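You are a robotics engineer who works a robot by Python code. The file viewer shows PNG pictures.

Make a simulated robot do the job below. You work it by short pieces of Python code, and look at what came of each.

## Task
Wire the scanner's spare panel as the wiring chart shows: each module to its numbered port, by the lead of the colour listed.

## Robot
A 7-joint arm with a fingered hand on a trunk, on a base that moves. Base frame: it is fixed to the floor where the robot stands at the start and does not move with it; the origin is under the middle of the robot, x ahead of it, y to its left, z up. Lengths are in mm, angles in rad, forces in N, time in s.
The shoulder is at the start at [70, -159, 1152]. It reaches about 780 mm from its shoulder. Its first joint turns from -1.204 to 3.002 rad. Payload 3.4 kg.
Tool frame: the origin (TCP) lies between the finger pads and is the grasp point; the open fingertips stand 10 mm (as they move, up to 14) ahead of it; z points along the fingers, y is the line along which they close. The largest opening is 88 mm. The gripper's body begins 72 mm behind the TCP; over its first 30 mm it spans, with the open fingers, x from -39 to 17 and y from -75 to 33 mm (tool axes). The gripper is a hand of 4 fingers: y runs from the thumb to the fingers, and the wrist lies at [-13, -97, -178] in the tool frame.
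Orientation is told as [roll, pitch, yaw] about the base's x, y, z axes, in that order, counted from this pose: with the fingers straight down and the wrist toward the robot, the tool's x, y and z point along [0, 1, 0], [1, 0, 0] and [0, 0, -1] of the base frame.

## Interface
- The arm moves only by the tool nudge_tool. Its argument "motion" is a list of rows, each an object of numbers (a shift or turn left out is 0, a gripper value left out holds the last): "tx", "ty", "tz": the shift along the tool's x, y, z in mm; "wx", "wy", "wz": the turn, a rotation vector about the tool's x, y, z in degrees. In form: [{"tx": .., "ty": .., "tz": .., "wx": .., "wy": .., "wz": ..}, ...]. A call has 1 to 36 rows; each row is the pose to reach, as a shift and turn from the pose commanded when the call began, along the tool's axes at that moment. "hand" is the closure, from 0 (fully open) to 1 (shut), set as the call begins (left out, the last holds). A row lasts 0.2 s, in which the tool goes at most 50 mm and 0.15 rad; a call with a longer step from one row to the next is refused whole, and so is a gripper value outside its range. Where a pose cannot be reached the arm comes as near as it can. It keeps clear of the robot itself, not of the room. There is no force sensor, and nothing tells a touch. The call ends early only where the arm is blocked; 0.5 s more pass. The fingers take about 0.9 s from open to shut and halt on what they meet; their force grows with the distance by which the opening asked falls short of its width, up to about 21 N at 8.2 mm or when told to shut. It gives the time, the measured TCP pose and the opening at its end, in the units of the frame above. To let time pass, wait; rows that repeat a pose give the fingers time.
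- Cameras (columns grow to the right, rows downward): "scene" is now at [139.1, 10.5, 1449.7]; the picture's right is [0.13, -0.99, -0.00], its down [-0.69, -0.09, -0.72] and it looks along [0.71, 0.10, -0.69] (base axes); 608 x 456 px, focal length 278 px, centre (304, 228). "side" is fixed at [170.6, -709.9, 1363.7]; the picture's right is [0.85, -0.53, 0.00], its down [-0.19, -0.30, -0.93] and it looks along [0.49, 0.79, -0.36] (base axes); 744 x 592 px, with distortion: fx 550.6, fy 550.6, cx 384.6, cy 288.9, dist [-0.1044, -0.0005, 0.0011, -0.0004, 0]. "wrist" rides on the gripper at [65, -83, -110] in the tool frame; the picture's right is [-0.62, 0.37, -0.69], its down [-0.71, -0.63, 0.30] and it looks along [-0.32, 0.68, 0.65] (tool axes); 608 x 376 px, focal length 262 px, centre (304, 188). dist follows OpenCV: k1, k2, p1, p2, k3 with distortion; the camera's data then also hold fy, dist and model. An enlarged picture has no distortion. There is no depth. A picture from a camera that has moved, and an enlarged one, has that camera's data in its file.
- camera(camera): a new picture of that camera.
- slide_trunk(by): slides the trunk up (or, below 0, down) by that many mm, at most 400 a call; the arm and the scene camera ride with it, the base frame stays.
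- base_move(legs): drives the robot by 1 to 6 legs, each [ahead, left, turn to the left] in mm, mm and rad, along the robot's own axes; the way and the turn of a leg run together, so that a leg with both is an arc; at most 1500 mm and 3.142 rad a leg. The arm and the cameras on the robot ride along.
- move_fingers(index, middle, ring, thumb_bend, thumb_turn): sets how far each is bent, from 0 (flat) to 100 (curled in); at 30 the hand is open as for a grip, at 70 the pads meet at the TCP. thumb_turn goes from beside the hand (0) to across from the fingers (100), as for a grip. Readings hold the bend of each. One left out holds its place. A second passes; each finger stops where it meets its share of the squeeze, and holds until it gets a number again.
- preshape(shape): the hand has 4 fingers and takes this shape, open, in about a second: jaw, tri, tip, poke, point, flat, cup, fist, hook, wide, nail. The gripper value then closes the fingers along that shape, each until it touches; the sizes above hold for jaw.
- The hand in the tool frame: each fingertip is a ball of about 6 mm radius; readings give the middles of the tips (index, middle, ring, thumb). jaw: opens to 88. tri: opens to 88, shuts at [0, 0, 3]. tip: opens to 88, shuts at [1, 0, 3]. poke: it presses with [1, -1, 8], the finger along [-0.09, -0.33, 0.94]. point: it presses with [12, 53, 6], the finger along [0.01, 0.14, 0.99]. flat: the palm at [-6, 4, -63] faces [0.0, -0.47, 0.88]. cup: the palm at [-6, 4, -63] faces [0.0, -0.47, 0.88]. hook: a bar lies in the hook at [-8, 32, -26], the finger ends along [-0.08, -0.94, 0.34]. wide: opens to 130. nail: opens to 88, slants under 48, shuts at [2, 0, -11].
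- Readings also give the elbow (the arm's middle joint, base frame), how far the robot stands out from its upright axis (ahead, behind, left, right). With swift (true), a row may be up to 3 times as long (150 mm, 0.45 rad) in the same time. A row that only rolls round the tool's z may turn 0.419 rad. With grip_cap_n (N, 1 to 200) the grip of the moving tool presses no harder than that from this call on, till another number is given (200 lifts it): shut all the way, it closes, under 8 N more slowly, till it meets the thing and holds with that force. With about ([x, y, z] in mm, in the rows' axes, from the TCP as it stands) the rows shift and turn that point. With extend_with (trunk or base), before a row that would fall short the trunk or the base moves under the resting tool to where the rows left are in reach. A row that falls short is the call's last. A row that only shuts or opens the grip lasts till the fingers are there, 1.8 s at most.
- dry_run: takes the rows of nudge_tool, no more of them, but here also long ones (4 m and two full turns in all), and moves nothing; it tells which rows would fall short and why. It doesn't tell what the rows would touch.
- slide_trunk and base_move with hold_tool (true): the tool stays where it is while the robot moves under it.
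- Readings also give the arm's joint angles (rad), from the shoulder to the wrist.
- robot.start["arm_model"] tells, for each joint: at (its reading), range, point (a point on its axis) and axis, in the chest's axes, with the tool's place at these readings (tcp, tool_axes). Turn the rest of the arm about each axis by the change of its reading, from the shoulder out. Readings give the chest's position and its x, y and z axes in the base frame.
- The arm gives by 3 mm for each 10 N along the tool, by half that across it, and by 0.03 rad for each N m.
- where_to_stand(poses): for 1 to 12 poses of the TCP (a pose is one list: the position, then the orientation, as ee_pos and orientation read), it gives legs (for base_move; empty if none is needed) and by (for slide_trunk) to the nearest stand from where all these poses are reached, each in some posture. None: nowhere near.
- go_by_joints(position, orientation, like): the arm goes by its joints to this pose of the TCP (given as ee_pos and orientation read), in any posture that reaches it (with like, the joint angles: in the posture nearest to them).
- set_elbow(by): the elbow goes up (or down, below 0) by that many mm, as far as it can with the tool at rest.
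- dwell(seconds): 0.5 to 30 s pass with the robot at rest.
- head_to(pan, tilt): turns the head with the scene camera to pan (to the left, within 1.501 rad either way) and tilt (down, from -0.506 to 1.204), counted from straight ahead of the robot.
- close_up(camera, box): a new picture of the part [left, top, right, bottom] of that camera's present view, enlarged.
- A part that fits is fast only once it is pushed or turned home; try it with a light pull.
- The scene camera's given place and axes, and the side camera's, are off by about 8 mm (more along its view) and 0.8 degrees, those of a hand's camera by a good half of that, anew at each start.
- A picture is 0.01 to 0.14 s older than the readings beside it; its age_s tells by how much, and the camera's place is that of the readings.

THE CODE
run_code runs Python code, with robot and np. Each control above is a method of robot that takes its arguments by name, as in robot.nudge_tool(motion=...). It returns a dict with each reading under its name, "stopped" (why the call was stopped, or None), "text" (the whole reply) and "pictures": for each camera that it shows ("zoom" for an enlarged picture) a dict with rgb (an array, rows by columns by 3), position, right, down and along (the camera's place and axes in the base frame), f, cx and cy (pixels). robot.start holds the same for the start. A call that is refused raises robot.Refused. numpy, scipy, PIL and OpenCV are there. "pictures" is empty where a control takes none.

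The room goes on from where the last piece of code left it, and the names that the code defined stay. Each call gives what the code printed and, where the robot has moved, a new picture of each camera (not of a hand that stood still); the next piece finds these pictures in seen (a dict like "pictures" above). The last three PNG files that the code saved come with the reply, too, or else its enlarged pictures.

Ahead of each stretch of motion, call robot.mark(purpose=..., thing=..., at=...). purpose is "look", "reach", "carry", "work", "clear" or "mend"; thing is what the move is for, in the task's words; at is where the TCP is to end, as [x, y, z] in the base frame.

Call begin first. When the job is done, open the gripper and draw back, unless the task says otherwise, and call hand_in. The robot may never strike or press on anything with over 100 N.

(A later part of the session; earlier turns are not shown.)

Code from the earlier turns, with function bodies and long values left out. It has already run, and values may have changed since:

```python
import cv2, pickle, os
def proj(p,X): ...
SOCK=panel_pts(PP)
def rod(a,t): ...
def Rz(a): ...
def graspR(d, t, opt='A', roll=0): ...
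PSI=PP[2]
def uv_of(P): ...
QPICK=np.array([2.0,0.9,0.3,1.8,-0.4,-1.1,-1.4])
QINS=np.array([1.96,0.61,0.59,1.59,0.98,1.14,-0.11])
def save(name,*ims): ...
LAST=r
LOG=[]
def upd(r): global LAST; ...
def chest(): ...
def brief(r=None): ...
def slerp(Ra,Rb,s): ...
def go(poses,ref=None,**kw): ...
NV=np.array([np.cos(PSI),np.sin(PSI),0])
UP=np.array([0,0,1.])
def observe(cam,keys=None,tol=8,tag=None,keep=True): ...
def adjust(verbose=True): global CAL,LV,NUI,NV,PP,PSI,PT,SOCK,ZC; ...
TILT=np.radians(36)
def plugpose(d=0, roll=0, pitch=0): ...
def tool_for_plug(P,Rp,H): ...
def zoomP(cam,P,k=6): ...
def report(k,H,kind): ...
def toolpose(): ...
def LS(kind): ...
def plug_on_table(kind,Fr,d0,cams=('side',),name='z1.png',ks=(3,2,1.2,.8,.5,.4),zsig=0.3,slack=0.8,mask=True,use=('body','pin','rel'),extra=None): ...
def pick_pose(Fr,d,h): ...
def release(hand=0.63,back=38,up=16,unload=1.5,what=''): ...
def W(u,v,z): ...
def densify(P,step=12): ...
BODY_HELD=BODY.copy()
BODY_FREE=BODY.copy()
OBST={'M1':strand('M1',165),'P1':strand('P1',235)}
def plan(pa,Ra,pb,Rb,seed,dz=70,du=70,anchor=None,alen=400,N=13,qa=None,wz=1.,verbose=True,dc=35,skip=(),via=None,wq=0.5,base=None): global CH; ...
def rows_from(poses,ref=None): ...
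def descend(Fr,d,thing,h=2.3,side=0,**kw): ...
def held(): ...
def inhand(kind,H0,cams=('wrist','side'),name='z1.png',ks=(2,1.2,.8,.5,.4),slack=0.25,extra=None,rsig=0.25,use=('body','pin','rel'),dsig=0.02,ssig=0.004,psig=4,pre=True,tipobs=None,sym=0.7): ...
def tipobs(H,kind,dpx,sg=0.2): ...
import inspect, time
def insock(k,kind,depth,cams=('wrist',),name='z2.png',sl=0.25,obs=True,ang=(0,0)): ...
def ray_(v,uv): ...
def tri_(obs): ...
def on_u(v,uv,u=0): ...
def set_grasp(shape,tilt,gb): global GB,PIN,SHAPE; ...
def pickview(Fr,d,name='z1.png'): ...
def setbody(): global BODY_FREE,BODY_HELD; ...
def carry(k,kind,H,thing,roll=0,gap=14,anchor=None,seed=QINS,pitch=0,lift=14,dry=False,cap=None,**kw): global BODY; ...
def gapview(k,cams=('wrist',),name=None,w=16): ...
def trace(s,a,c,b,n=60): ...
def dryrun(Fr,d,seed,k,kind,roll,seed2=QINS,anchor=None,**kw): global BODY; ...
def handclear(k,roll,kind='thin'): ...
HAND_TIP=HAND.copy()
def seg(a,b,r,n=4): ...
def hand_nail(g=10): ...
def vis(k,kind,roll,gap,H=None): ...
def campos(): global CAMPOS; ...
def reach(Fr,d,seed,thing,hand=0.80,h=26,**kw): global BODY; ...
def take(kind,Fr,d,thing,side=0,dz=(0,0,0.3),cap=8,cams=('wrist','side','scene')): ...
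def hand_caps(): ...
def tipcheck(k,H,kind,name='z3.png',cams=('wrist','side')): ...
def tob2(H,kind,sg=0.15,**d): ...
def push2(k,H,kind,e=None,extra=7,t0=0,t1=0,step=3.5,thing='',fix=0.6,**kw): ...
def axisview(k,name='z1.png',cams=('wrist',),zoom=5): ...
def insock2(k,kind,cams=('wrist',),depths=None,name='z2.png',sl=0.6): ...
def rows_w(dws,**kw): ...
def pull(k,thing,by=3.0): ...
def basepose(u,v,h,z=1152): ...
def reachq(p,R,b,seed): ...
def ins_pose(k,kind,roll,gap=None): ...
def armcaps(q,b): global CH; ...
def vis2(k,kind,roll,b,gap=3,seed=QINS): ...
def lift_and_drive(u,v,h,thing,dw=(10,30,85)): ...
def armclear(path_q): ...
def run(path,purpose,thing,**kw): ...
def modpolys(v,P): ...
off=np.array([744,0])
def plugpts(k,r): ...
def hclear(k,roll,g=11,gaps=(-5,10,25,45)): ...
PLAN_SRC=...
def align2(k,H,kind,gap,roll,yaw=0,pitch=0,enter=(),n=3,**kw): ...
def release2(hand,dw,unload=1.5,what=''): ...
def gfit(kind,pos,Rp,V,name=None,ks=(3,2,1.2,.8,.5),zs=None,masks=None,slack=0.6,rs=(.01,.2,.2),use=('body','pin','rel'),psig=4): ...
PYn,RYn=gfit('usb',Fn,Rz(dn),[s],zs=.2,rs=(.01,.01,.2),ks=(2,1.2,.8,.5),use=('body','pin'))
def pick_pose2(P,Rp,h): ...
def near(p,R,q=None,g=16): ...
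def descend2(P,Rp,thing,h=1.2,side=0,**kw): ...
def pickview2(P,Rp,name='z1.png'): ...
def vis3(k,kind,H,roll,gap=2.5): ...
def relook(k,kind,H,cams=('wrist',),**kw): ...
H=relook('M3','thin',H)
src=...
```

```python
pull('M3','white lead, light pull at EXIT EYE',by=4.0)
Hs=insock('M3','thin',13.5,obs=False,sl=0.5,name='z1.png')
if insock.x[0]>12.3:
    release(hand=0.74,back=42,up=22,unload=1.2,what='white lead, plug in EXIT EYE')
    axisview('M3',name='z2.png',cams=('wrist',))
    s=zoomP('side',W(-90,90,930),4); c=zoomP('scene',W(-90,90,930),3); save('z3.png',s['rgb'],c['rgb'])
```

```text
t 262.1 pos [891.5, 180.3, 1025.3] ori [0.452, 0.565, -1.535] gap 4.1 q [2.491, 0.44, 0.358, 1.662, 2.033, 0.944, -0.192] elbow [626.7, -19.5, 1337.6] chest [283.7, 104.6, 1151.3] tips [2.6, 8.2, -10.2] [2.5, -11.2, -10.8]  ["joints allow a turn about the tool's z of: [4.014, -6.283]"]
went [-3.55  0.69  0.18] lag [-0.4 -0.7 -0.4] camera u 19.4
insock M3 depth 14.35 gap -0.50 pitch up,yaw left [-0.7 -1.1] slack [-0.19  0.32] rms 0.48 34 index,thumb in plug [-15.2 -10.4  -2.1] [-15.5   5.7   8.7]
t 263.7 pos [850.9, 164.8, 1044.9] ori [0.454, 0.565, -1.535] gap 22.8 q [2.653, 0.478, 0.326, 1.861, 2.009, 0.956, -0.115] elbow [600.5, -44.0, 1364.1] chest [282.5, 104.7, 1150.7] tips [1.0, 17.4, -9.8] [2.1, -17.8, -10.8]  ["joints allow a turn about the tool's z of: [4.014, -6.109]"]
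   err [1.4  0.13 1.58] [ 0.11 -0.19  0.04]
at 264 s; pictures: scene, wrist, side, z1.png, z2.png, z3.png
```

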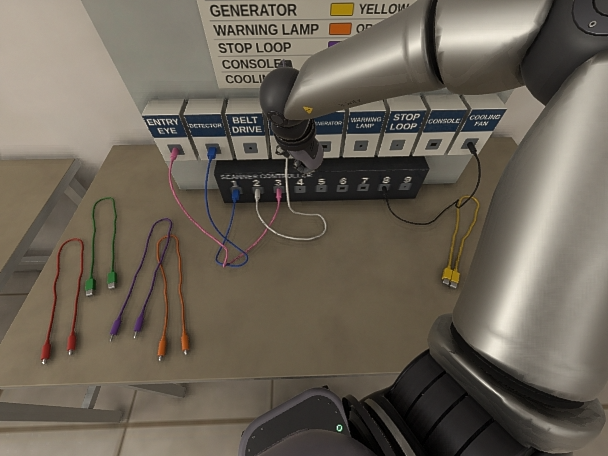

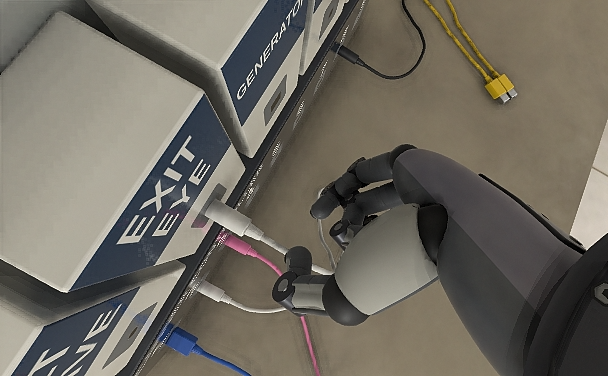

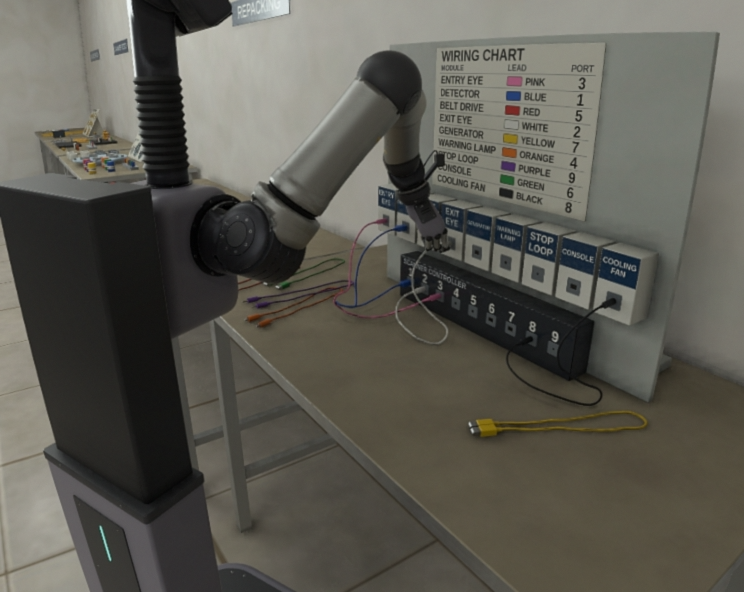

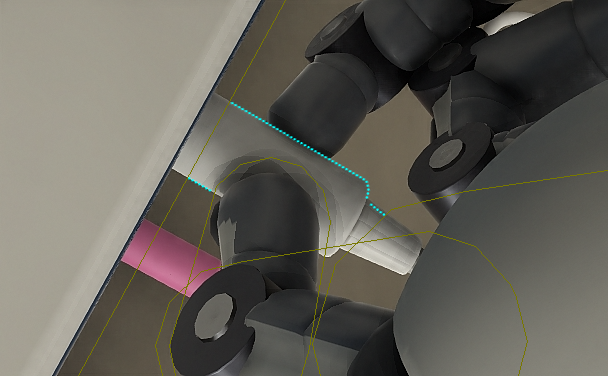

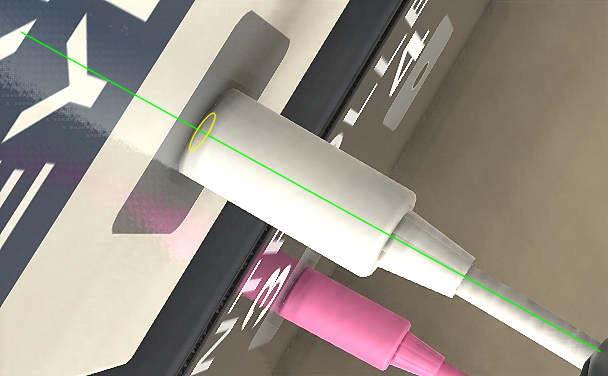

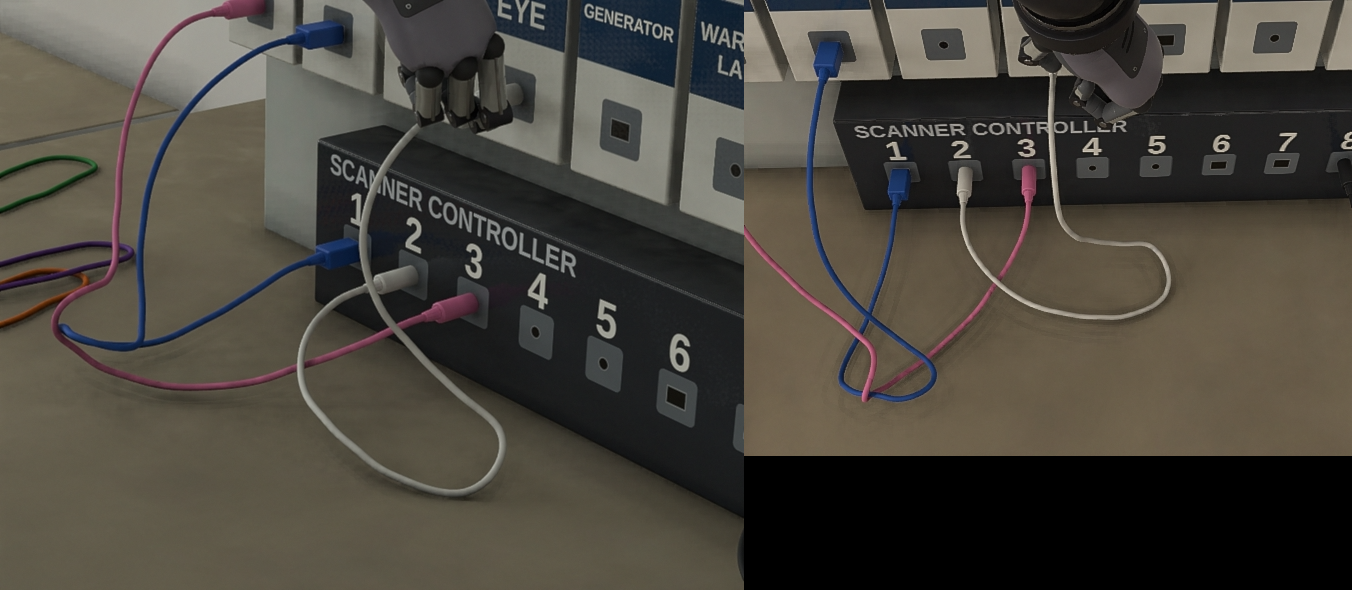

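```python
Xw=trace(s,[(412,275),(372,285),(330,305),(303,345),(305,395),(340,440),(400,478),(455,493),(490,478),(503,440),(480,410),(430,365),(385,315),(366,260),(372,195),(395,152),(420,125)],c,np.array([(963,173),(963,205),(970,245),(995,280),(1040,307),(1110,318),(1150,308),(1168,280),(1160,252),(1135,243),(1085,241),(1062,225),(1053,180),(1052,110),(1054,72)])-off)
OBST['white']=np.r_[Xw,densify([Xw[-1],SOCK['M3']-NV*40,SOCK['M3']])]; OBST['plugs']=np.r_[OBST['plugs'],plugpts('M3',6)]
set_grasp('nail',34,19)
for k in ('P4','P5','P9'):
    for roll in (0,20,40,60,75,90,105): print(k,roll,{n:(a[0],a[1],a[2]) for n,a in hclear(k,roll,g=10).items()})
set_grasp('tip',40,16)
for k in ('P6','P7'): print(k,hclear(k,0))
```

```text
[(0, 164, 897), (-54, 158, 897), (-94, 140, 887), (-117, 110, 872), (-117, 71, 853), (-124, 31, 858), (-101, 2, 851), (-74, -1, 867), (-73, 27, 888), (-88, 52, 911), (-100, 73, 939), (-97, 82, 976), (-82, 82, 1010), (-59, 82, 1028)]
P4 0 {'pink': (18, 10, (1, -29, -17)), 'plugs': (13, -5, (1, -29, -17)), 'white': (-24, 10, (-12, -38, -108))}
P4 20 {'pink': (25, -5, (1, -29, -17)), 'plugs': (2, -5, (69, -92, -119)), 'white': (-40, -5, (-13, -62, -130))}
P4 40 {'plugs': (23, -5, (69, -92, -119)), 'white': (-7, 25, (-23, 22, -30))}
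P4 60 {'white': (-6, 45, (-8, 1, -27))}
P4 75 {'white': (-8, 45, (-8, 1, -27))}
P4 90 {'white': (-9, -5, (-25, 15, -78))}
P4 105 {'white': (-13, 10, (3, 15, -78))}
P5 0 {'plugs': (-12, -5, (69, -92, -119)), 'white': (-26, -5, (-13, -62, -130))}
P5 20 {'plugs': (19, -5, (69, -92, -119)), 'white': (10, -5, (-13, -62, -130))}
P5 40 {'white': (18, 45, (2, 10, -10))}
P5 60 {'white': (10, 25, (-23, 22, -30))}
P5 75 {'white': (5, 25, (-23, 22, -30))}
P5 90 {'white': (-1, 45, (0, 24, -14))}
P5 105 {'black': (29, -5, (-13, -97, -178)), 'white': (-5, 45, (0, 24, -14))}
P9 0 {'black': (14, 45, (-22, 0, -32)), 'plugs': (13, -5, (1, -29, -17))}
P9 20 {'black': (16, 45, (-22, 0, -32)), 'plugs': (21, -5, (1, -29, -17))}
P9 40 {'black': (10, 45, (-23, 22, -30))}
P9 60 {'black': (-4, 10, (-13, -62, -130)), 'plugs': (15, -5, (69, -92, -119))}
P9 75 {'black': (-31, 10, (-13, -62, -130)), 'plugs': (-14, -5, (69, -92, -119))}
P9 90 {'black': (-39, 10, (-13, -62, -130)), 'plugs': (23, -5, (69, -92, -119))}
P9 105 {'black': (-32, -5, (-13, -62, -130))}
P6 {'plugs': (20, -5, (69, -92, -119)), 'white': (20, -5, (-13, -97, -178))}
P7 {'black': (25, -5, (2, 26, -22)), 'plugs': (22, -5, (2, 26, -22))}
at 264 s; pictures: none, as the robot has not moved
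```

```python
sY=zoomP('side',PYn,6); cY=zoomP('scene',PYn,6)
PYn,RYn=gfit('usb',PYn,RYn,[sY,cY],zs=.3,rs=(.02,.02,.2),ks=(2.5,1.5,1.0,.6),use=('body','pin'),slack=.7); i1=gfit.ims
PYf,RYf=gfit('usb',PYn-RYn[:,1]*15.2+RYn[:,0]*0.5,RYn,[sY,cY],zs=.3,rs=(.02,.02,.2),ks=(1.5,1.0,.6),use=('body','pin'),slack=.7); save('z1.png',*i1,*gfit.ims)
print(((PYf-PYn)@RYn).round(1))
set_grasp('tip',42,16); setbody(); HAND=HAND_TIP
dY=np.arctan2(RYn[1,0],RYn[0,0]); Rg=graspR(dY,TILT,'B'); print(np.degrees(dY-PSI))
seam=(PYn+PYf)/2-RYn[:,0]*39; seam[2]=ZC+2.9
im=np.clip(cY['rgb']*1.3,0,255).astype(np.uint8); X=seam.copy(); X[2]=ZC; cv2.circle(im,tuple(proj(cY,X).astype(int)),3,(255,0,0),-1); save('z2.png',im)
print([(l['fingertips'][0],l['finger_gap']) for l in LOG if l.get('shape')=='tip' and l['finger_gap']>25][:8])
```

```text
front [-247.8 -276.8] 855.5 yaw 153.0 pitch up 0.1 roll -0.8 slack [ 0.05 -1.86] rms 0.64 188
front [-239.8 -263.2] 855.5 yaw 152.2 pitch up 0.1 roll -0.5 slack [-0.46  0.22] rms 0.50 187
[ -1.  -15.8  -0.2]
153.03678099009053
[([0.1, 48.8, 1.3], 88.0), ([0.6, 22.0, 3.5], 31.0), ([0.6, 22.0, 3.5], 33.3), ([0.0, 21.8, 4.1], 31.9), ([0.0, 21.8, 4.1], 31.6), ([0.0, 21.8, 4.1], 31.6), ([0.1, 21.9, 3.9], 32.6), ([1.0, 20.3, 3.2], 27.6)]
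at 264 s; pictures: z2.png
```

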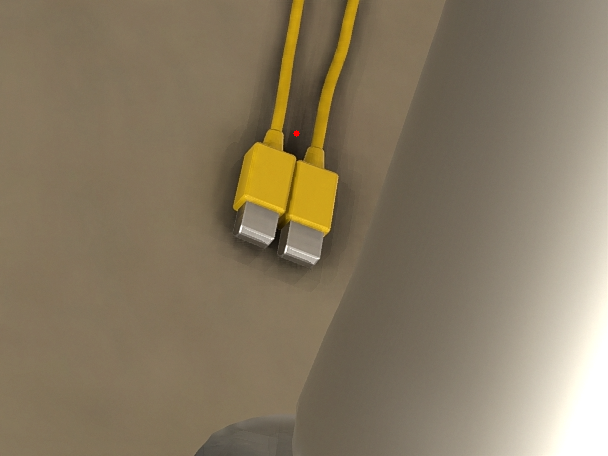

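```python
IDX=np.array([0.2,21.5,3.5]); p1=seam+UP*22-Rg@IDX
robot.mark(purpose='reach',thing='yellow lead, first plug',at=p1.tolist())
upd(robot.preshape(shape='tip')); brief()
BODY=BODY_FREE; p0,R0=toolpose()
pathY=plan(p0,R0,p1,Rg,QPICK,verbose=1,via=[(0.2,W(-150,40,1060),0.2)]); armclear(plan.em); print(plan.clear[2].round())
d=robot.dry_run(motion=rows_from(pathY[:36],(p0,R0)))['text']; print(d[:100])
if 'every row' in d and len(pathY)<=36 and plan.clear[2][4:].min()>15:
    run(pathY,'reach','yellow lead, first plug',hand=0.66)
    p,R=toolpose(); print('index from seam',((p+R@np.array(LAST['fingertips'][0])-seam)@RYn).round(1))
    s_=zoomP('side',seam,6); w_=zoomP('wrist',seam,3); save('z1.png',np.clip(s_['rgb']*1.4,0,255).astype(np.uint8),w_['rgb'])
```

```text
t 264.6 pos [850.6, 164.9, 1045.1] ori [0.454, 0.565, -1.535] gap 80.9 q [2.653, 0.48, 0.328, 1.861, 2.011, 0.958, -0.117] elbow [598.7, -41.8, 1361.6] chest [282.5, 104.7, 1150.7] tips [-0.6, 47.1, 2.6] [1.0, -48.9, 2.0]  
rows 33 cost 33.0 q end [ 2.49  1.39 -0.44  0.91 -0.02 -1.68 -1.59] emulated [ 2.5   1.39 -0.45  0.91 -0.02 -1.68 -1.59] min margin 0.14 min clear z 17 u 23 lead 7
   0 [-60.  69.] 1043.0 dir [ 0.95  0.21 -0.24] clear z 177 u 23 lead 7 
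   5 [-126.   88.] 1048.0 dir [ 0.64  0.75 -0.16] clear z 183 u 76 lead 33 
   10 [-162.  116.] 1026.0 dir [0.24 0.91 0.35] clear z 143 u 115 lead 35 
   15 [-180.  116.] 985.0 dir [-0.16  0.74  0.65] clear z 92 u 130 lead 37 
   20 [-194.   36.] 962.0 dir [-0.7   0.59  0.4 ] clear z 79 u 118 lead 57 
   25 [-222. -141.] 985.0 dir [-0.92  0.35  0.19] clear z 114 u 74 lead 33 
   30 [-222. -305.] 910.0 dir [-0.93  0.37  0.05] clear z 44 u 91 lead 29 
   32 [-217. -308.] 883.0 dir [-0.92  0.4   0.  ] clear z 17 u 96 lead 35 
arm clear of leads [115. 139. 139. 123. 113. 109. 108.  75.  40.  32.  62.] min 32 of panel min 76
[ 7. 15. 20. 24. 29. 33. 37. 36. 35. 36. 35. 34. 33. 34. 36. 37. 37. 37. 42. 49. 57. 72. 62. 47. 37. 33. 35. 32. 38. 27. 29. 33. 35.]
every row is in reach
fingertips at the last pose, as now bent (base frame): [[731.0, -175.0, 883.0]
t 272.9 pos [713.0, -220.4, 884.3] ori [0.734, -0.001, 1.166] gap 28.5 q [2.152, 1.703, 0.536, 0.934, -0.616, -1.763, -1.292] elbow [541.8, -252.5, 1121.0] chest [282.4, 103.8, 1151.5] tips [0.1, 21.3, 3.4] [-0.1, -22.3, 3.0]  ["joints allow a turn about the tool's z of: [2.793, 0.0]"]
   err [1.56 2.7  1.4 ] [0.07 0.03 0.18]
index from seam [ 1.6 -2.7 22.8]
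at 273 s; pictures: scene, wrist, side, z1.png
```

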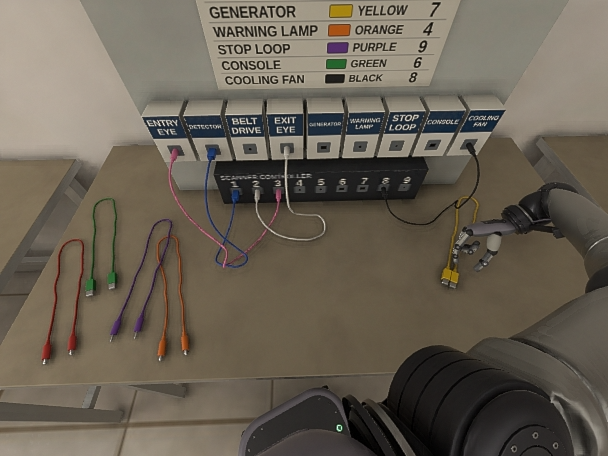

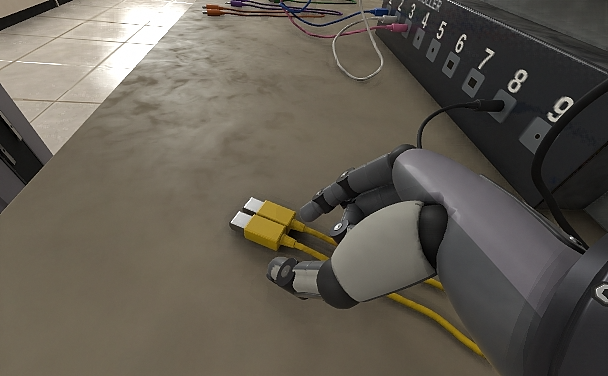

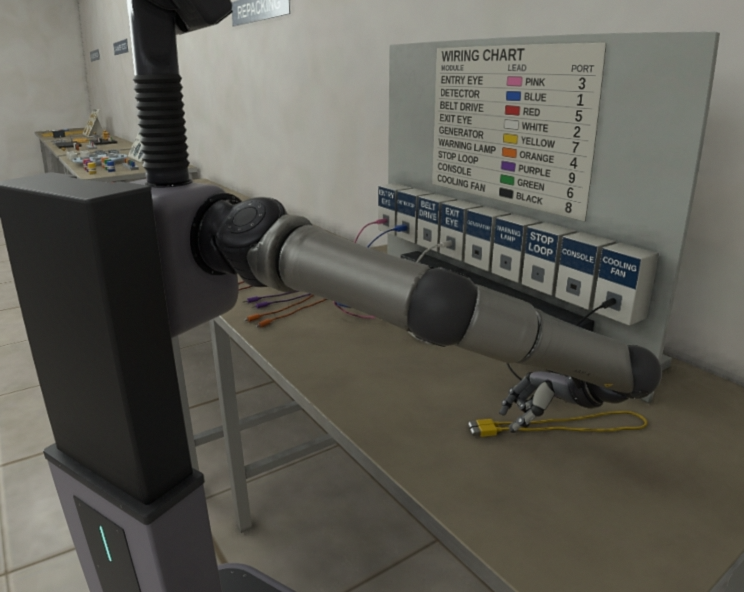

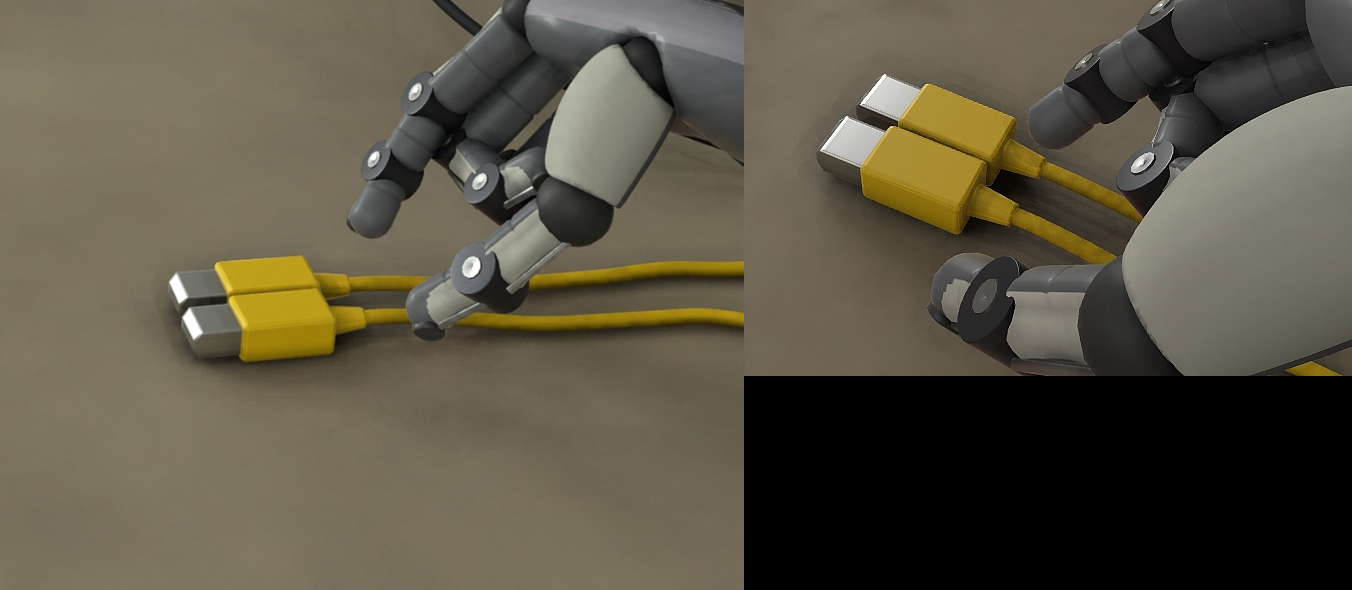

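```python
p0,R0=toolpose(); ip=np.array(LAST['fingertips'][0]); pd=seam-Rg@ip; Y=RYn[:,1].copy(); Y[2]=0
print('now',near(p0,R0))
pathA=[(p0+(pd-p0)*np.array([1,1,f]),Rg) for f in (.4,.8,1)]+[(pd+Y*x,Rg) for x in (4,16,30,42)]+[(pd+Y*42+UP*8,Rg)]
print('A',robot.dry_run(motion=rows_from(pathA,(p0,R0)))['text'][:150], near(*pick_pose(PYf,dY,2.3)))
print('B',near(pd-Y*15,Rg),near(*pick_pose(PYf-Y*38,dY,2.3)))
P=armcaps(LAST['joint angles'],chest()); print([tuple(np.r_[uv_of(x),x[2]].round()) for x in P])
```

```text
now {'arm': 62}
A every row is in reach
fingertips at the last pose, as now bent (base frame): [[702.0, -241.0, 867.0], [724.0, -278.0, 895.0], [737.0, -286.0, 891.0],  {'arm': 41}
B {'arm': 53} {'black': (6, (-13, -62, -130, 45)), 'arm': 6}
[(np.float64(-524.0), np.float64(-9.0), np.float64(1152.0)), (np.float64(-496.0), np.float64(-70.0), np.float64(1152.0)), (np.float64(-471.0), np.float64(-150.0), np.float64(1146.0)), (np.float64(-388.0), np.float64(-327.0), np.float64(1119.0)), (np.float64(-315.0), np.float64(-384.0), np.float64(1087.0)), (np.float64(-144.0), np.float64(-448.0), np.float64(1008.0)), (np.float64(-155.0), np.float64(-406.0), np.float64(975.0))]
at 273 s; pictures: scene, wrist, side
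```

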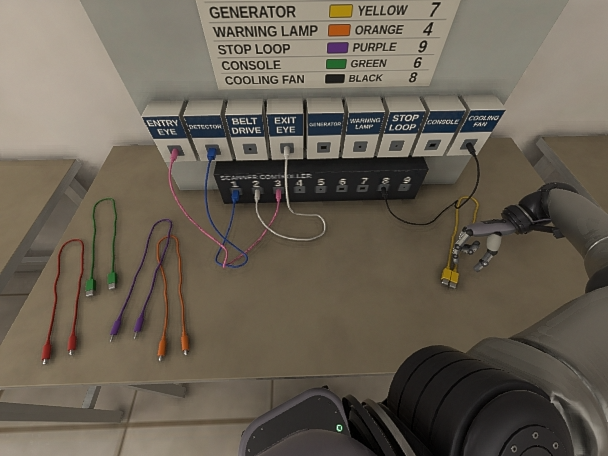

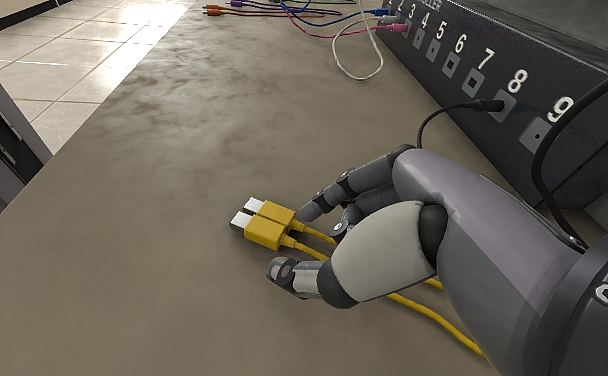

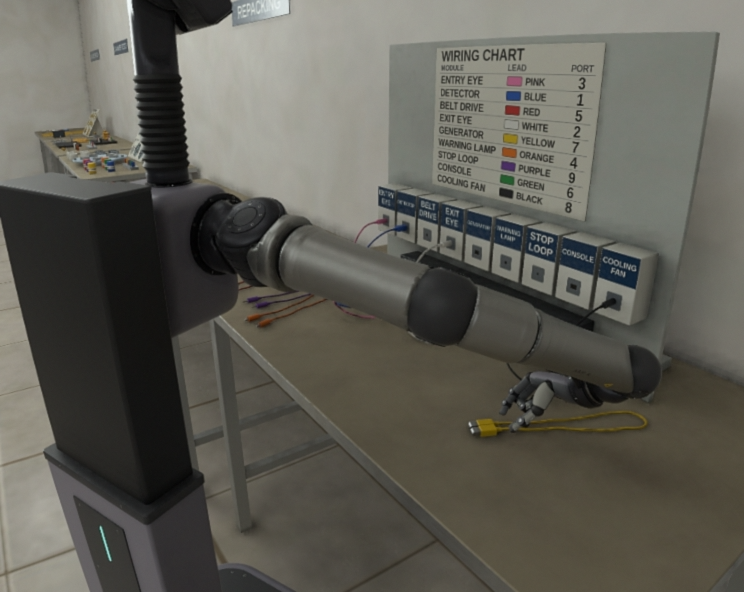

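```python
Rs=rod(RYn[:,0],np.radians(2.5))@Rg; seam[2]=ZC+2.1; pd=seam-Rs@ip
ph,Rh=pick_pose(PYf,np.arctan2(RYf[1,0],RYf[0,0]),26)
pa=[(p0+(pd-p0)*np.array([g_,g_,f]),Rs) for g_,f in ((.8,.3),(1,.7),(1,.95),(1,1))]+[(pd+Y*x,Rs) for x in (5,16,29,41,46)]
pb=[(pd+Y*43+UP*10,Rs),(pd+Y*32+UP*23+(ph-pd-Y*32-UP*23)*.05,Rg)]
st=pb[-1][0]; pb+=[(st+(ph-st)*f,slerp(Rg,Rh,f)) for f in (.4,.8,1)]
print(robot.dry_run(motion=rows_from(pa+pb,(p0,R0)))['text'][:40])
robot.mark(purpose='work',thing='yellow lead, part its two plugs to make room for the fingers',at=pa[-1][0].tolist()); go(pa,ref=(p0,R0))
p0,R0=toolpose(); robot.mark(purpose='reach',thing='yellow lead, first plug',at=ph.tolist()); go(pb,ref=(p0,R0),hand=0.73)
s_=zoomP('side',seam,5); c_=zoomP('scene',seam,5); save('z1.png',np.clip(s_['rgb']*1.4,0,255).astype(np.uint8),np.clip(c_['rgb']*1.4,0,255).astype(np.uint8))
```

```text
every row is in reach
fingertips at the 
t 275.4 pos [695.7, -265.7, 863.0] ori [0.732, 0.04, 1.163] gap 28.5 q [1.833, 1.475, 0.204, 0.693, -0.105, -1.775, -1.635] elbow [579.8, -232.9, 1134.8] chest [282.4, 102.7, 1149.6] tips [0.1, 21.3, 3.4] [-0.1, -22.3, 3.0]  ["joints allow a turn about the tool's z of: [0.0, 0.0]"]
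   err [ 2.51 -0.73  1.98] [ 0.17 -0.14  0.01]
t 277.5 pos [703.0, -189.0, 881.5] ori [0.732, 0.003, 1.149] gap 25.6 q [2.068, 1.84, 0.768, 1.182, -0.747, -1.686, -1.119] elbow [509.8, -261.8, 1108.0] chest [282.2, 102.8, 1149.6] tips [0.6, 17.2, 3.0] [0.4, -17.8, 1.7]  ["joints allow a turn about the tool's z of: [2.793, -0.524]"]
   err [ 0.92 -1.65 -2.06] [-0.18  0.02  0.09]
at 277 s; pictures: scene, wrist, side, z1.png
```

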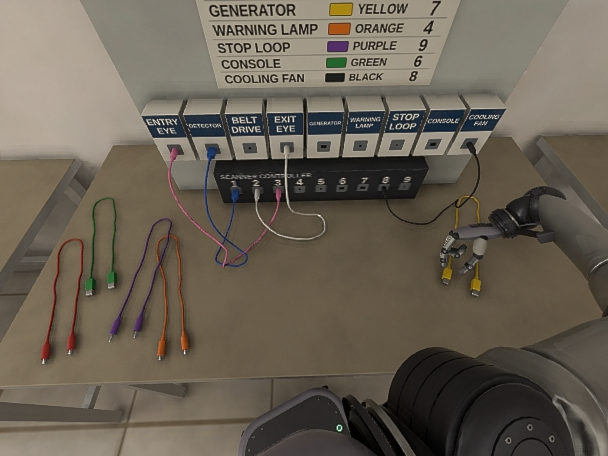

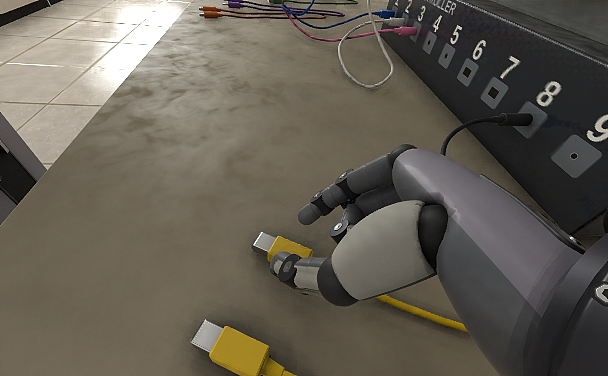

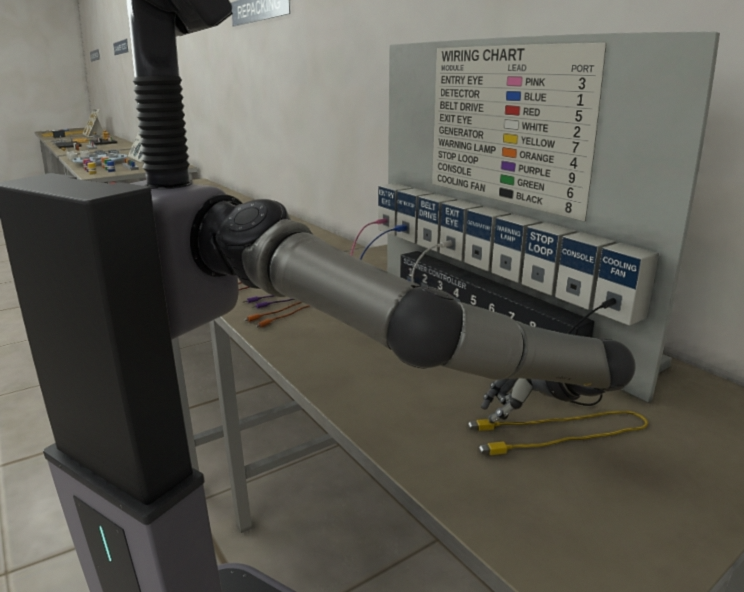

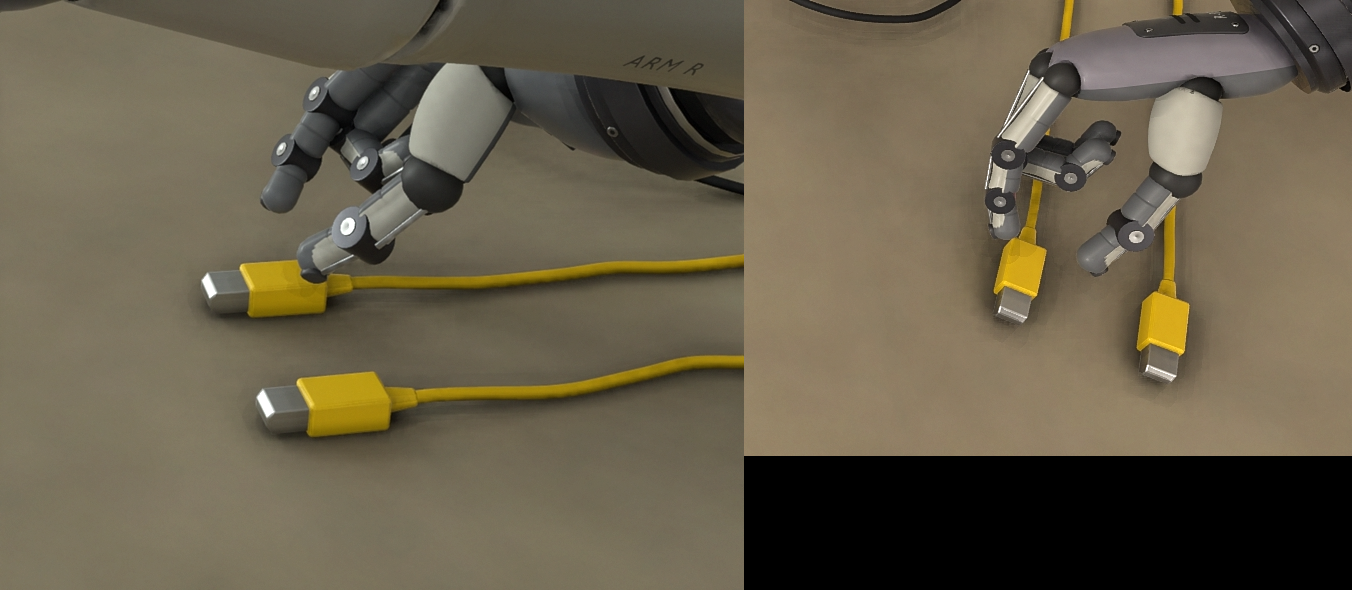

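```python
FrY,dY=plug_on_table('usb',PYf,np.arctan2(RYf[1,0],RYf[0,0]),cams=('side','scene','wrist'),name='z2.png')
BODY=BODY_HELD; p2,R2=ins_pose('P7','usb',0,gap=16); pa_,Ra_=pick_pose(FrY,dY,16)
pp=plan(pa_,Ra_,p2,R2,QINS,verbose=1); armclear(plan.em); print(plan.clear[2].round()); print(plan.q[::25].round(2))
print(robot.dry_run(motion=rows_from(pp[:36],toolpose()))['text'][:100])
```

```text
plug [ 685.54 -179.98  855.32] uv [-240. -263.] deg 155.1 scale 0.006 slack [ 0.35 -1.69  0.2   1.16] sd [0.21 0.22 0.21 0.  ] rms 0.65 259
rows 35 cost 30.1 q end [ 2.26  0.1  -0.19  2.04  1.22  0.76  0.76] emulated [ 2.25  0.07 -0.21  2.04  1.23  0.74  0.77] min margin 0.18 min clear z 16 u 13 lead 28
   0 [-223. -269.] 882.0 dir [-0.91  0.42 -0.  ] clear z 16 u 108 lead 35 
   5 [-226. -140.] 976.0 dir [-0.95  0.28 -0.17] clear z 110 u 116 lead 34 
   10 [-221.   37.] 962.0 dir [-0.93  0.33  0.16] clear z 93 u 94 lead 71 
   15 [-208.   83.] 940.0 dir [-0.69  0.7   0.18] clear z 70 u 108 lead 34 
   20 [-170.   43.] 936.0 dir [-0.15  0.99 -0.07] clear z 70 u 108 lead 32 
   25 [-125.  -26.] 938.0 dir [ 0.49  0.84 -0.23] clear z 71 u 102 lead 67 
   30 [-88. -93.] 921.0 dir [ 0.93  0.33 -0.17] clear z 55 u 56 lead 56 
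   34 [ -47. -108.] 904.0 dir [1.   0.06 0.  ] clear z 38 u 13 lead 28 
arm clear of leads [ 42.  42.  33.  90. 100.  90. 106. 128. 143. 146. 126.  84.] min 33 of panel min 97
[35. 32. 38. 40. 37. 34. 30. 43. 72. 86. 71. 57. 45. 37. 34. 34. 36. 32. 34. 35. 32. 37. 42. 50. 61. 67. 75. 82. 81. 72. 56. 42. 33. 29. 28.]
[[ 2.08  1.83  0.72  1.17 -0.72 -1.66 -1.14]
 [ 2.14  2.02  0.99  1.45 -0.64 -1.74 -1.13]
 [ 2.26  1.97  0.77  1.78 -0.47 -1.45 -1.18]
 [ 2.32  1.61  0.42  1.87 -0.18 -1.06 -1.12]
 [ 2.34  1.28  0.31  1.97 -0.13 -0.69 -0.66]
 [ 2.64  0.95 -0.04  2.11 -0.07 -0.35 -0.16]
 [ 2.77  0.55 -0.29  2.28  0.24  0.07  0.23]
 [ 2.62  0.22 -0.29  2.33  0.73  0.47  0.56]
 [ 2.26  0.1  -0.19  2.04  1.22  0.76  0.76]]
every row is in reach
fingertips at the last pose, as now bent (base frame): [[872.0, -30.0, 902.0],
at 277 s; pictures: scene, wrist, side, z2.png
```

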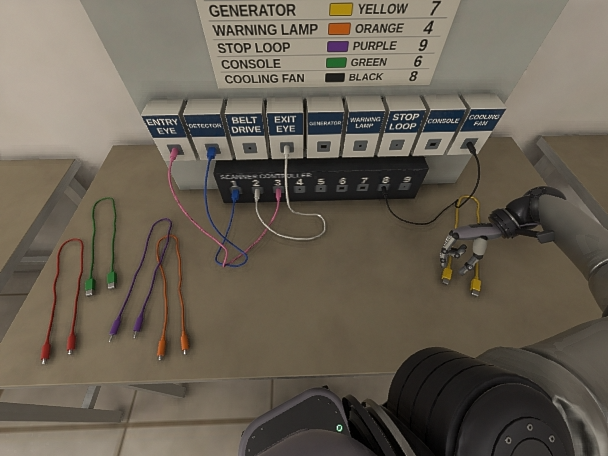

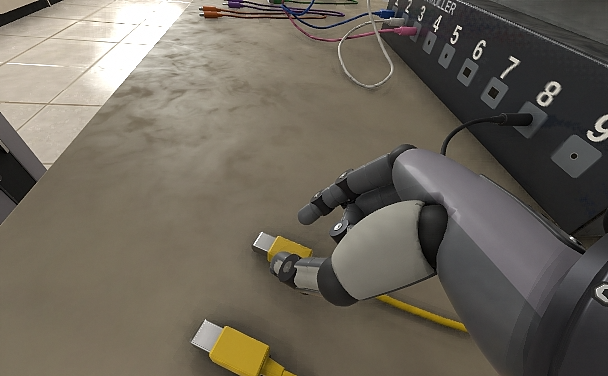

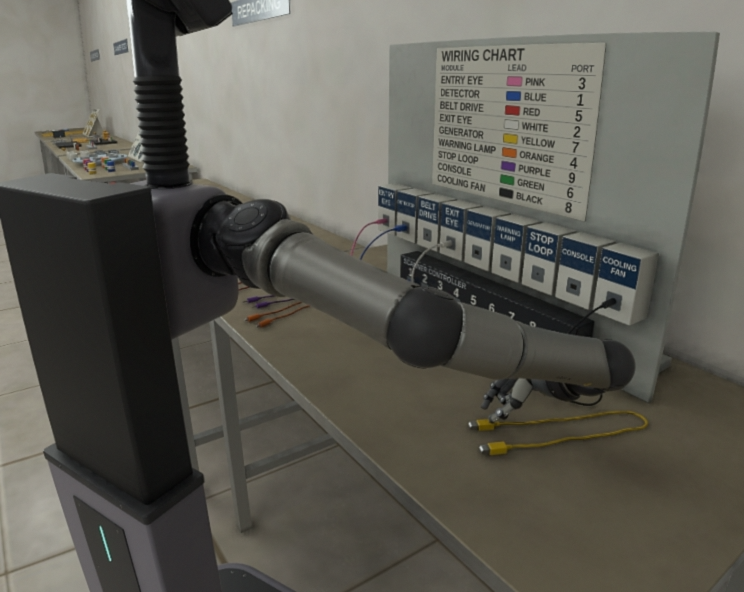

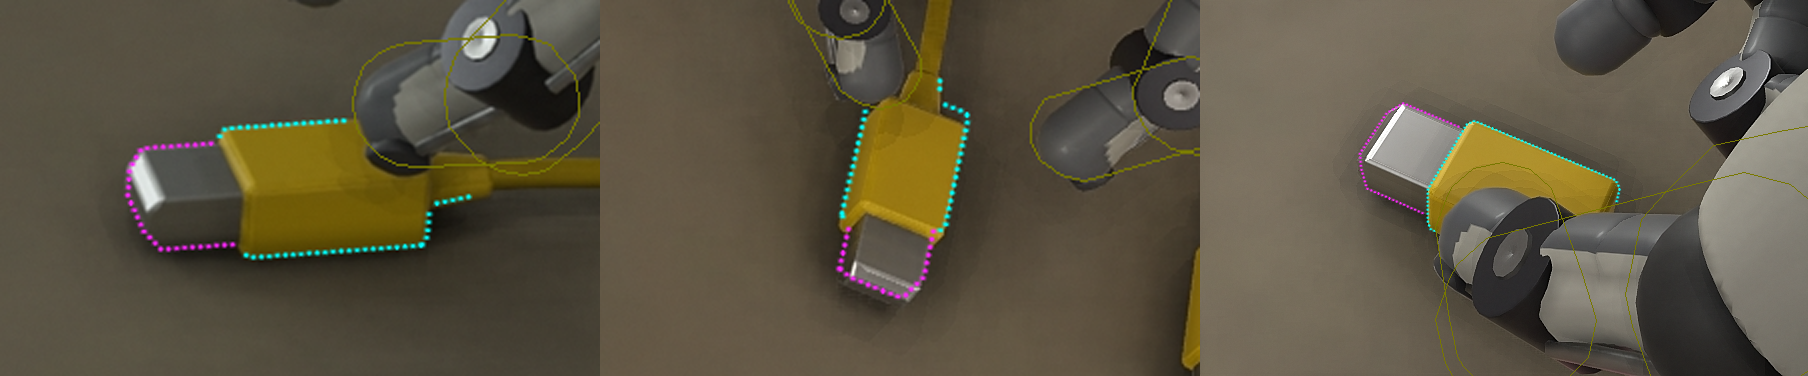

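```python
m,qh=reachq(pa_,Ra_,chest(),QPICK); print(m,qh.round(2),armcaps(qh,chest())[3].round(),LAST['elbow'])
pp=plan(pa_,Ra_,p2,R2,QINS,qa=qh,verbose=1,dc=25); armclear(plan.em); print(plan.q[::25].round(2))
pp=plan(pa_,Ra_,p2,R2,QINS,verbose=1,dc=25,anchor=W(-150,-300,900),alen=260); armclear(plan.em); print(plan.q[::25].round(2))
print(robot.dry_run(motion=rows_from(pp[:36],toolpose()))['text'][:100])
```

```text
0.4509001392428944 [ 2.29  1.12 -0.66  1.17  0.43 -1.56 -1.82] [ 622. -190. 1203.] [509.8, -261.8, 1108.0]
rows 29 cost 14.5 q end [ 2.29  0.35 -0.06  2.04  1.14  0.99  0.64] emulated [ 2.29  0.37 -0.04  2.04  1.13  1.01  0.63] min margin 0.26 min clear z 17 u 13 lead 24
   0 [-224. -270.] 883.0 dir [-0.91  0.41  0.01] clear z 17 u 103 lead 32 
   4 [-185. -235.] 950.0 dir [-0.87  0.45 -0.21] clear z 84 u 72 lead 33 
   8 [-144. -204.] 949.0 dir [-0.65  0.44 -0.62] clear z 73 u 72 lead 45 
   12 [-124. -173.] 952.0 dir [-0.21  0.43 -0.88] clear z 70 u 71 lead 47 
   16 [-114. -141.] 951.0 dir [ 0.27  0.48 -0.83] clear z 70 u 79 lead 62 
   20 [-102. -119.] 937.0 dir [ 0.69  0.44 -0.58] clear z 62 u 78 lead 56 
   24 [ -72. -107.] 915.0 dir [ 0.94  0.24 -0.22] clear z 49 u 40 lead 39 
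   28 [ -47. -108.] 904.0 dir [1.   0.06 0.  ] clear z 38 u 13 lead 28 
arm clear of leads [ 36.  28.  65. 116. 159. 165. 144. 124. 101.  81.] min 26 of panel min 72
[[ 2.29  1.12 -0.66  1.17  0.43 -1.56 -1.82]
 [ 2.43  0.88 -0.84  1.35  0.44 -1.52 -1.75]
 [ 2.47  0.7  -0.89  1.47  0.48 -1.39 -1.66]
 [ 2.46  0.51 -0.87  1.59  0.53 -1.17 -1.54]
 [ 2.47  0.27 -0.84  1.8   0.65 -0.81 -1.43]
 [ 2.54  0.07 -0.72  2.07  0.89 -0.28 -1.32]
 [ 2.62  0.06 -0.47  2.23  1.13  0.3  -1.01]
 [ 2.55  0.18 -0.23  2.25  1.18  0.75 -0.23]
 [ 2.29  0.35 -0.06  2.04  1.14  0.99  0.64]]
rows 33 cost 55.6 q end [ 2.28  0.2  -0.14  2.04  1.19  0.86  0.71] emulated [ 1.83  1.19  0.85  2.04 -2.47 -1.67  3.25] min margin -0.25 min clear z 18 u 13 lead 18
   0 [-222. -269.] 884.0 dir [-0.9   0.43  0.01] clear z 18 u 108 lead 33 cable 80
   5 [-242. -119.] 969.0 dir [-0.88  0.45  0.15] clear z 100 u 147 lead 43 cable 214
   10 [-201.  -49.] 949.0 dir [-0.74  0.45  0.49] clear z 70 u 70 lead 25 cable 261
   15 [-169.  -61.] 947.0 dir [-0.37  0.88  0.3 ] clear z 69 u 84 lead 54 cable 244
   20 [-133.  -76.] 937.0 dir [ 0.19  0.98 -0.07] clear z 71 u 83 lead 68 cable 228
   25 [-100.  -99.] 928.0 dir [ 0.72  0.64 -0.26] clear z 61 u 75 lead 57 cable 209
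   30 [ -55. -109.] 908.0 dir [ 0.99  0.13 -0.06] clear z 42 u 21 lead 29 cable 213
   32 [ -47. -108.] 904.0 dir [1.   0.06 0.  ] clear z 38 u 13 lead 28 cable 218
arm clear of leads [ 42.  45.  30.  24.  36.  58.  97. 127. 146. 147.  94.] min 21 of panel min 70
[[ 2.08  1.83  0.72  1.17 -0.72 -1.66 -1.14]
 [ 2.08  1.97  0.98  1.33 -0.67 -1.74 -0.97]
 [ 2.1   2.08  1.01  1.58 -0.6  -1.62 -0.86]
 [ 2.15  2.14  0.88  1.76 -0.51 -1.46 -0.88]
 [ 2.32  1.99  0.55  1.73 -0.34 -1.38 -0.92]
 [ 2.74  1.35 -0.25  1.64  0.02 -1.17 -0.63]
 [ 2.87  0.75 -0.58  2.01  0.32 -0.43 -0.09]
 [ 2.66  0.37 -0.39  2.25  0.75  0.36  0.36]
 [ 2.28  0.2  -0.14  2.04  1.19  0.86  0.71]]
every row is in reach
fingertips at the last pose, as now bent (base frame): [[872.0, -30.0, 902.0],
at 277 s; pictures: scene, wrist, side
```

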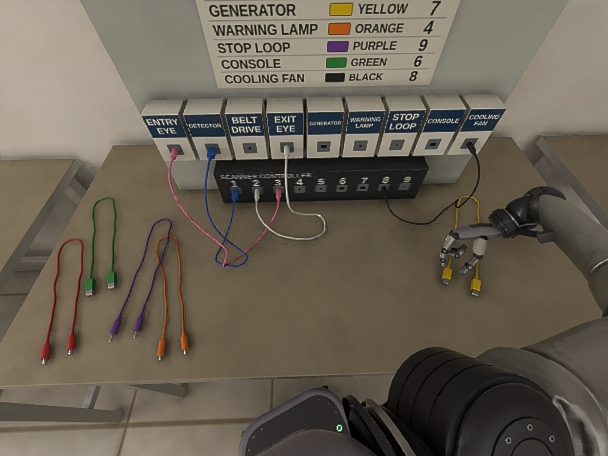

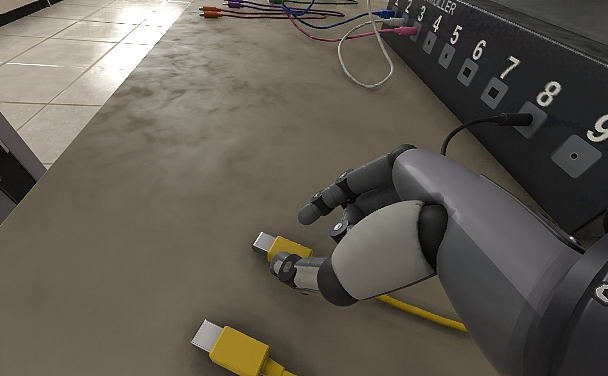

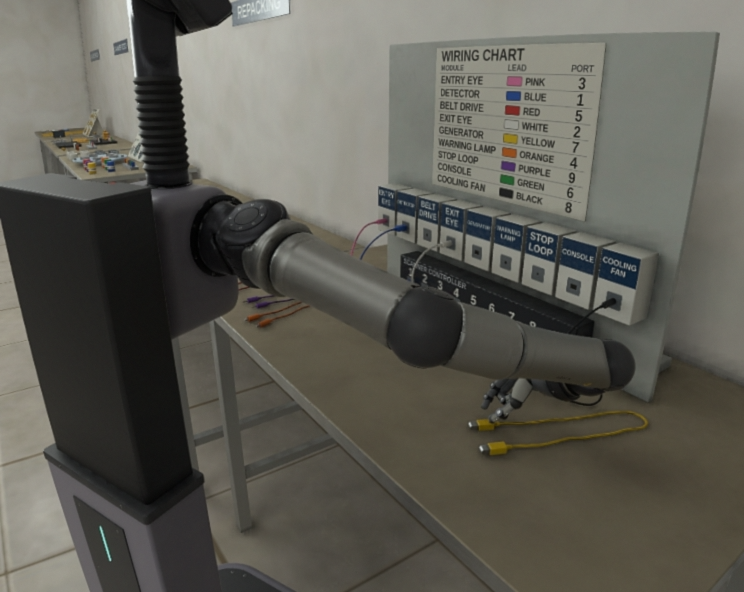

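```python
PLAN_SRC=PLAN_SRC.replace("if anchor is not None: r.append","if BODY is BODY_HELD: r.append(np.maximum(np.abs((R@nominal_inhand()[1][:,0])[:,2])-LEVEL,0)*4)\n        if anchor is not None: r.append"); LEVEL=0.3; exec(PLAN_SRC)
robot.mark(purpose='reach',thing='yellow lead, first plug',at=pick_pose(FrY,dY,2.3)[0].tolist())
upd(robot.set_elbow(by=95)); brief()
descend(FrY,dY,'yellow lead, first plug',h=2.3)
m_=pickview2(FrY,Rz(dY))
H=take('usb',FrY,dY,'yellow lead, first plug',side=-float(np.clip(m_[1],-2,2))*.7,dz=tuple(float(np.clip(2.2-m_[2],-1.5,1.0))+np.array([0,.2,.6])),cap=200,cams=('wrist','side','scene'))
carry('P7','usb',H,'',roll=0,gap=18,dry=True,dc=25,pitch=2); armclear(plan.em)
```

```text
t 281.2 pos [703.4, -189.5, 881.1] ori [0.731, 0.003, 1.15] gap 25.6 q [1.131, 1.717, 1.365, 1.175, -0.431, -1.566, -1.3] elbow [536.0, -259.7, 1153.6] chest [282.6, 103.2, 1153.4] tips [0.6, 17.2, 3.0] [0.4, -17.8, 1.7]  
t 282.3 pos [702.6, -185.3, 859.7] ori [0.733, 0.002, 1.134] gap 25.6 q [1.112, 1.672, 1.3, 1.136, -0.375, -1.525, -1.356] elbow [543.3, -252.0, 1147.0] chest [282.7, 103.2, 1153.5] tips [0.6, 17.2, 3.0] [0.4, -17.8, 1.7]  ["joints allow a turn about the tool's z of: [2.967, -0.524]"]
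   err [0.52 2.36 0.06] [-0.1   0.05 -0.13]
   cam err [-0.74  1.38 -0.4 ]
index,thumb in plug [-14.6 -18.1   2.1] [-15.5  16.9   3. ]
t 284.4 pos [702.0, -185.1, 861.2] ori [0.733, 0.004, 1.136] gap 9.6 q [1.112, 1.674, 1.3, 1.14, -0.375, -1.524, -1.356] elbow [543.3, -252.0, 1147.0] chest [282.7, 103.2, 1153.4] tips [1.5, 10.3, 2.3] [0.9, -10.6, 2.2]  ["joints allow a turn about the tool's z of: [2.967, -0.524]"]
   err [0.85 1.59 1.67] [-0.16  0.02  0.18]
inhand [ 9.7  -0.58 15.62] roll,pitch,yaw [ 0.9 -0.6  1.8] index,thumb in plug [-15.3 -10.3   4.8] [-15.2  10.6   4.1] slack [-0.32 -0.84 -0.57 -0.01] sd [0.08 0.11 0.16] [0.4 0.1 0.1] rms 0.67 261 dims [25.93 14.9  11.61 13.   11.84  8.09]
rows 40 cost 37.7 q end [ 2.22  0.02 -0.22  2.03  1.27  0.74  0.82] emulated [ 2.19 -0.09 -0.29  2.03  1.3   0.64  0.87] min margin 0.21 min clear z 14 u 14 lead 21
   0 [-224. -272.] 879.0 dir [-0.9   0.44 -0.02] clear z 14 u 113 lead 37 
   6 [-201. -207.] 967.0 dir [-0.51  0.83 -0.2 ] clear z 101 u 163 lead 75 
   12 [-136.    1.] 973.0 dir [-0.68  0.71  0.16] clear z 75 u 87 lead 57 
   18 [-152.   44.] 953.0 dir [-0.65  0.67  0.35] clear z 77 u 69 lead 21 
   24 [-141.   17.] 947.0 dir [-0.14  0.99  0.06] clear z 77 u 74 lead 34 
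   30 [-122.  -40.] 944.0 dir [ 0.56  0.78 -0.28] clear z 77 u 98 lead 78 
   36 [ -75. -100.] 916.0 dir [ 0.98  0.16 -0.12] clear z 50 u 41 lead 45 
   39 [ -49. -108.] 903.0 dir [1.   0.03 0.02] clear z 37 u 14 lead 28 
NOT MOVED 42 every row is in reach
fingertips at the last pose, as now bent (base frame): [[807.0, 13.0, 930.0], [780.0, 3.0, 975.0], [765.0, -1.0, 975.0], [798.0, 31.0, 936.0]]
arm clear of leads [ 46.  89. 103.  83.  60.  65.  94. 121. 137. 147. 151. 140. 105.  74.] min 46 of panel min 71
at 284 s; pictures: scene, wrist, side, z1.png, z3.png
```

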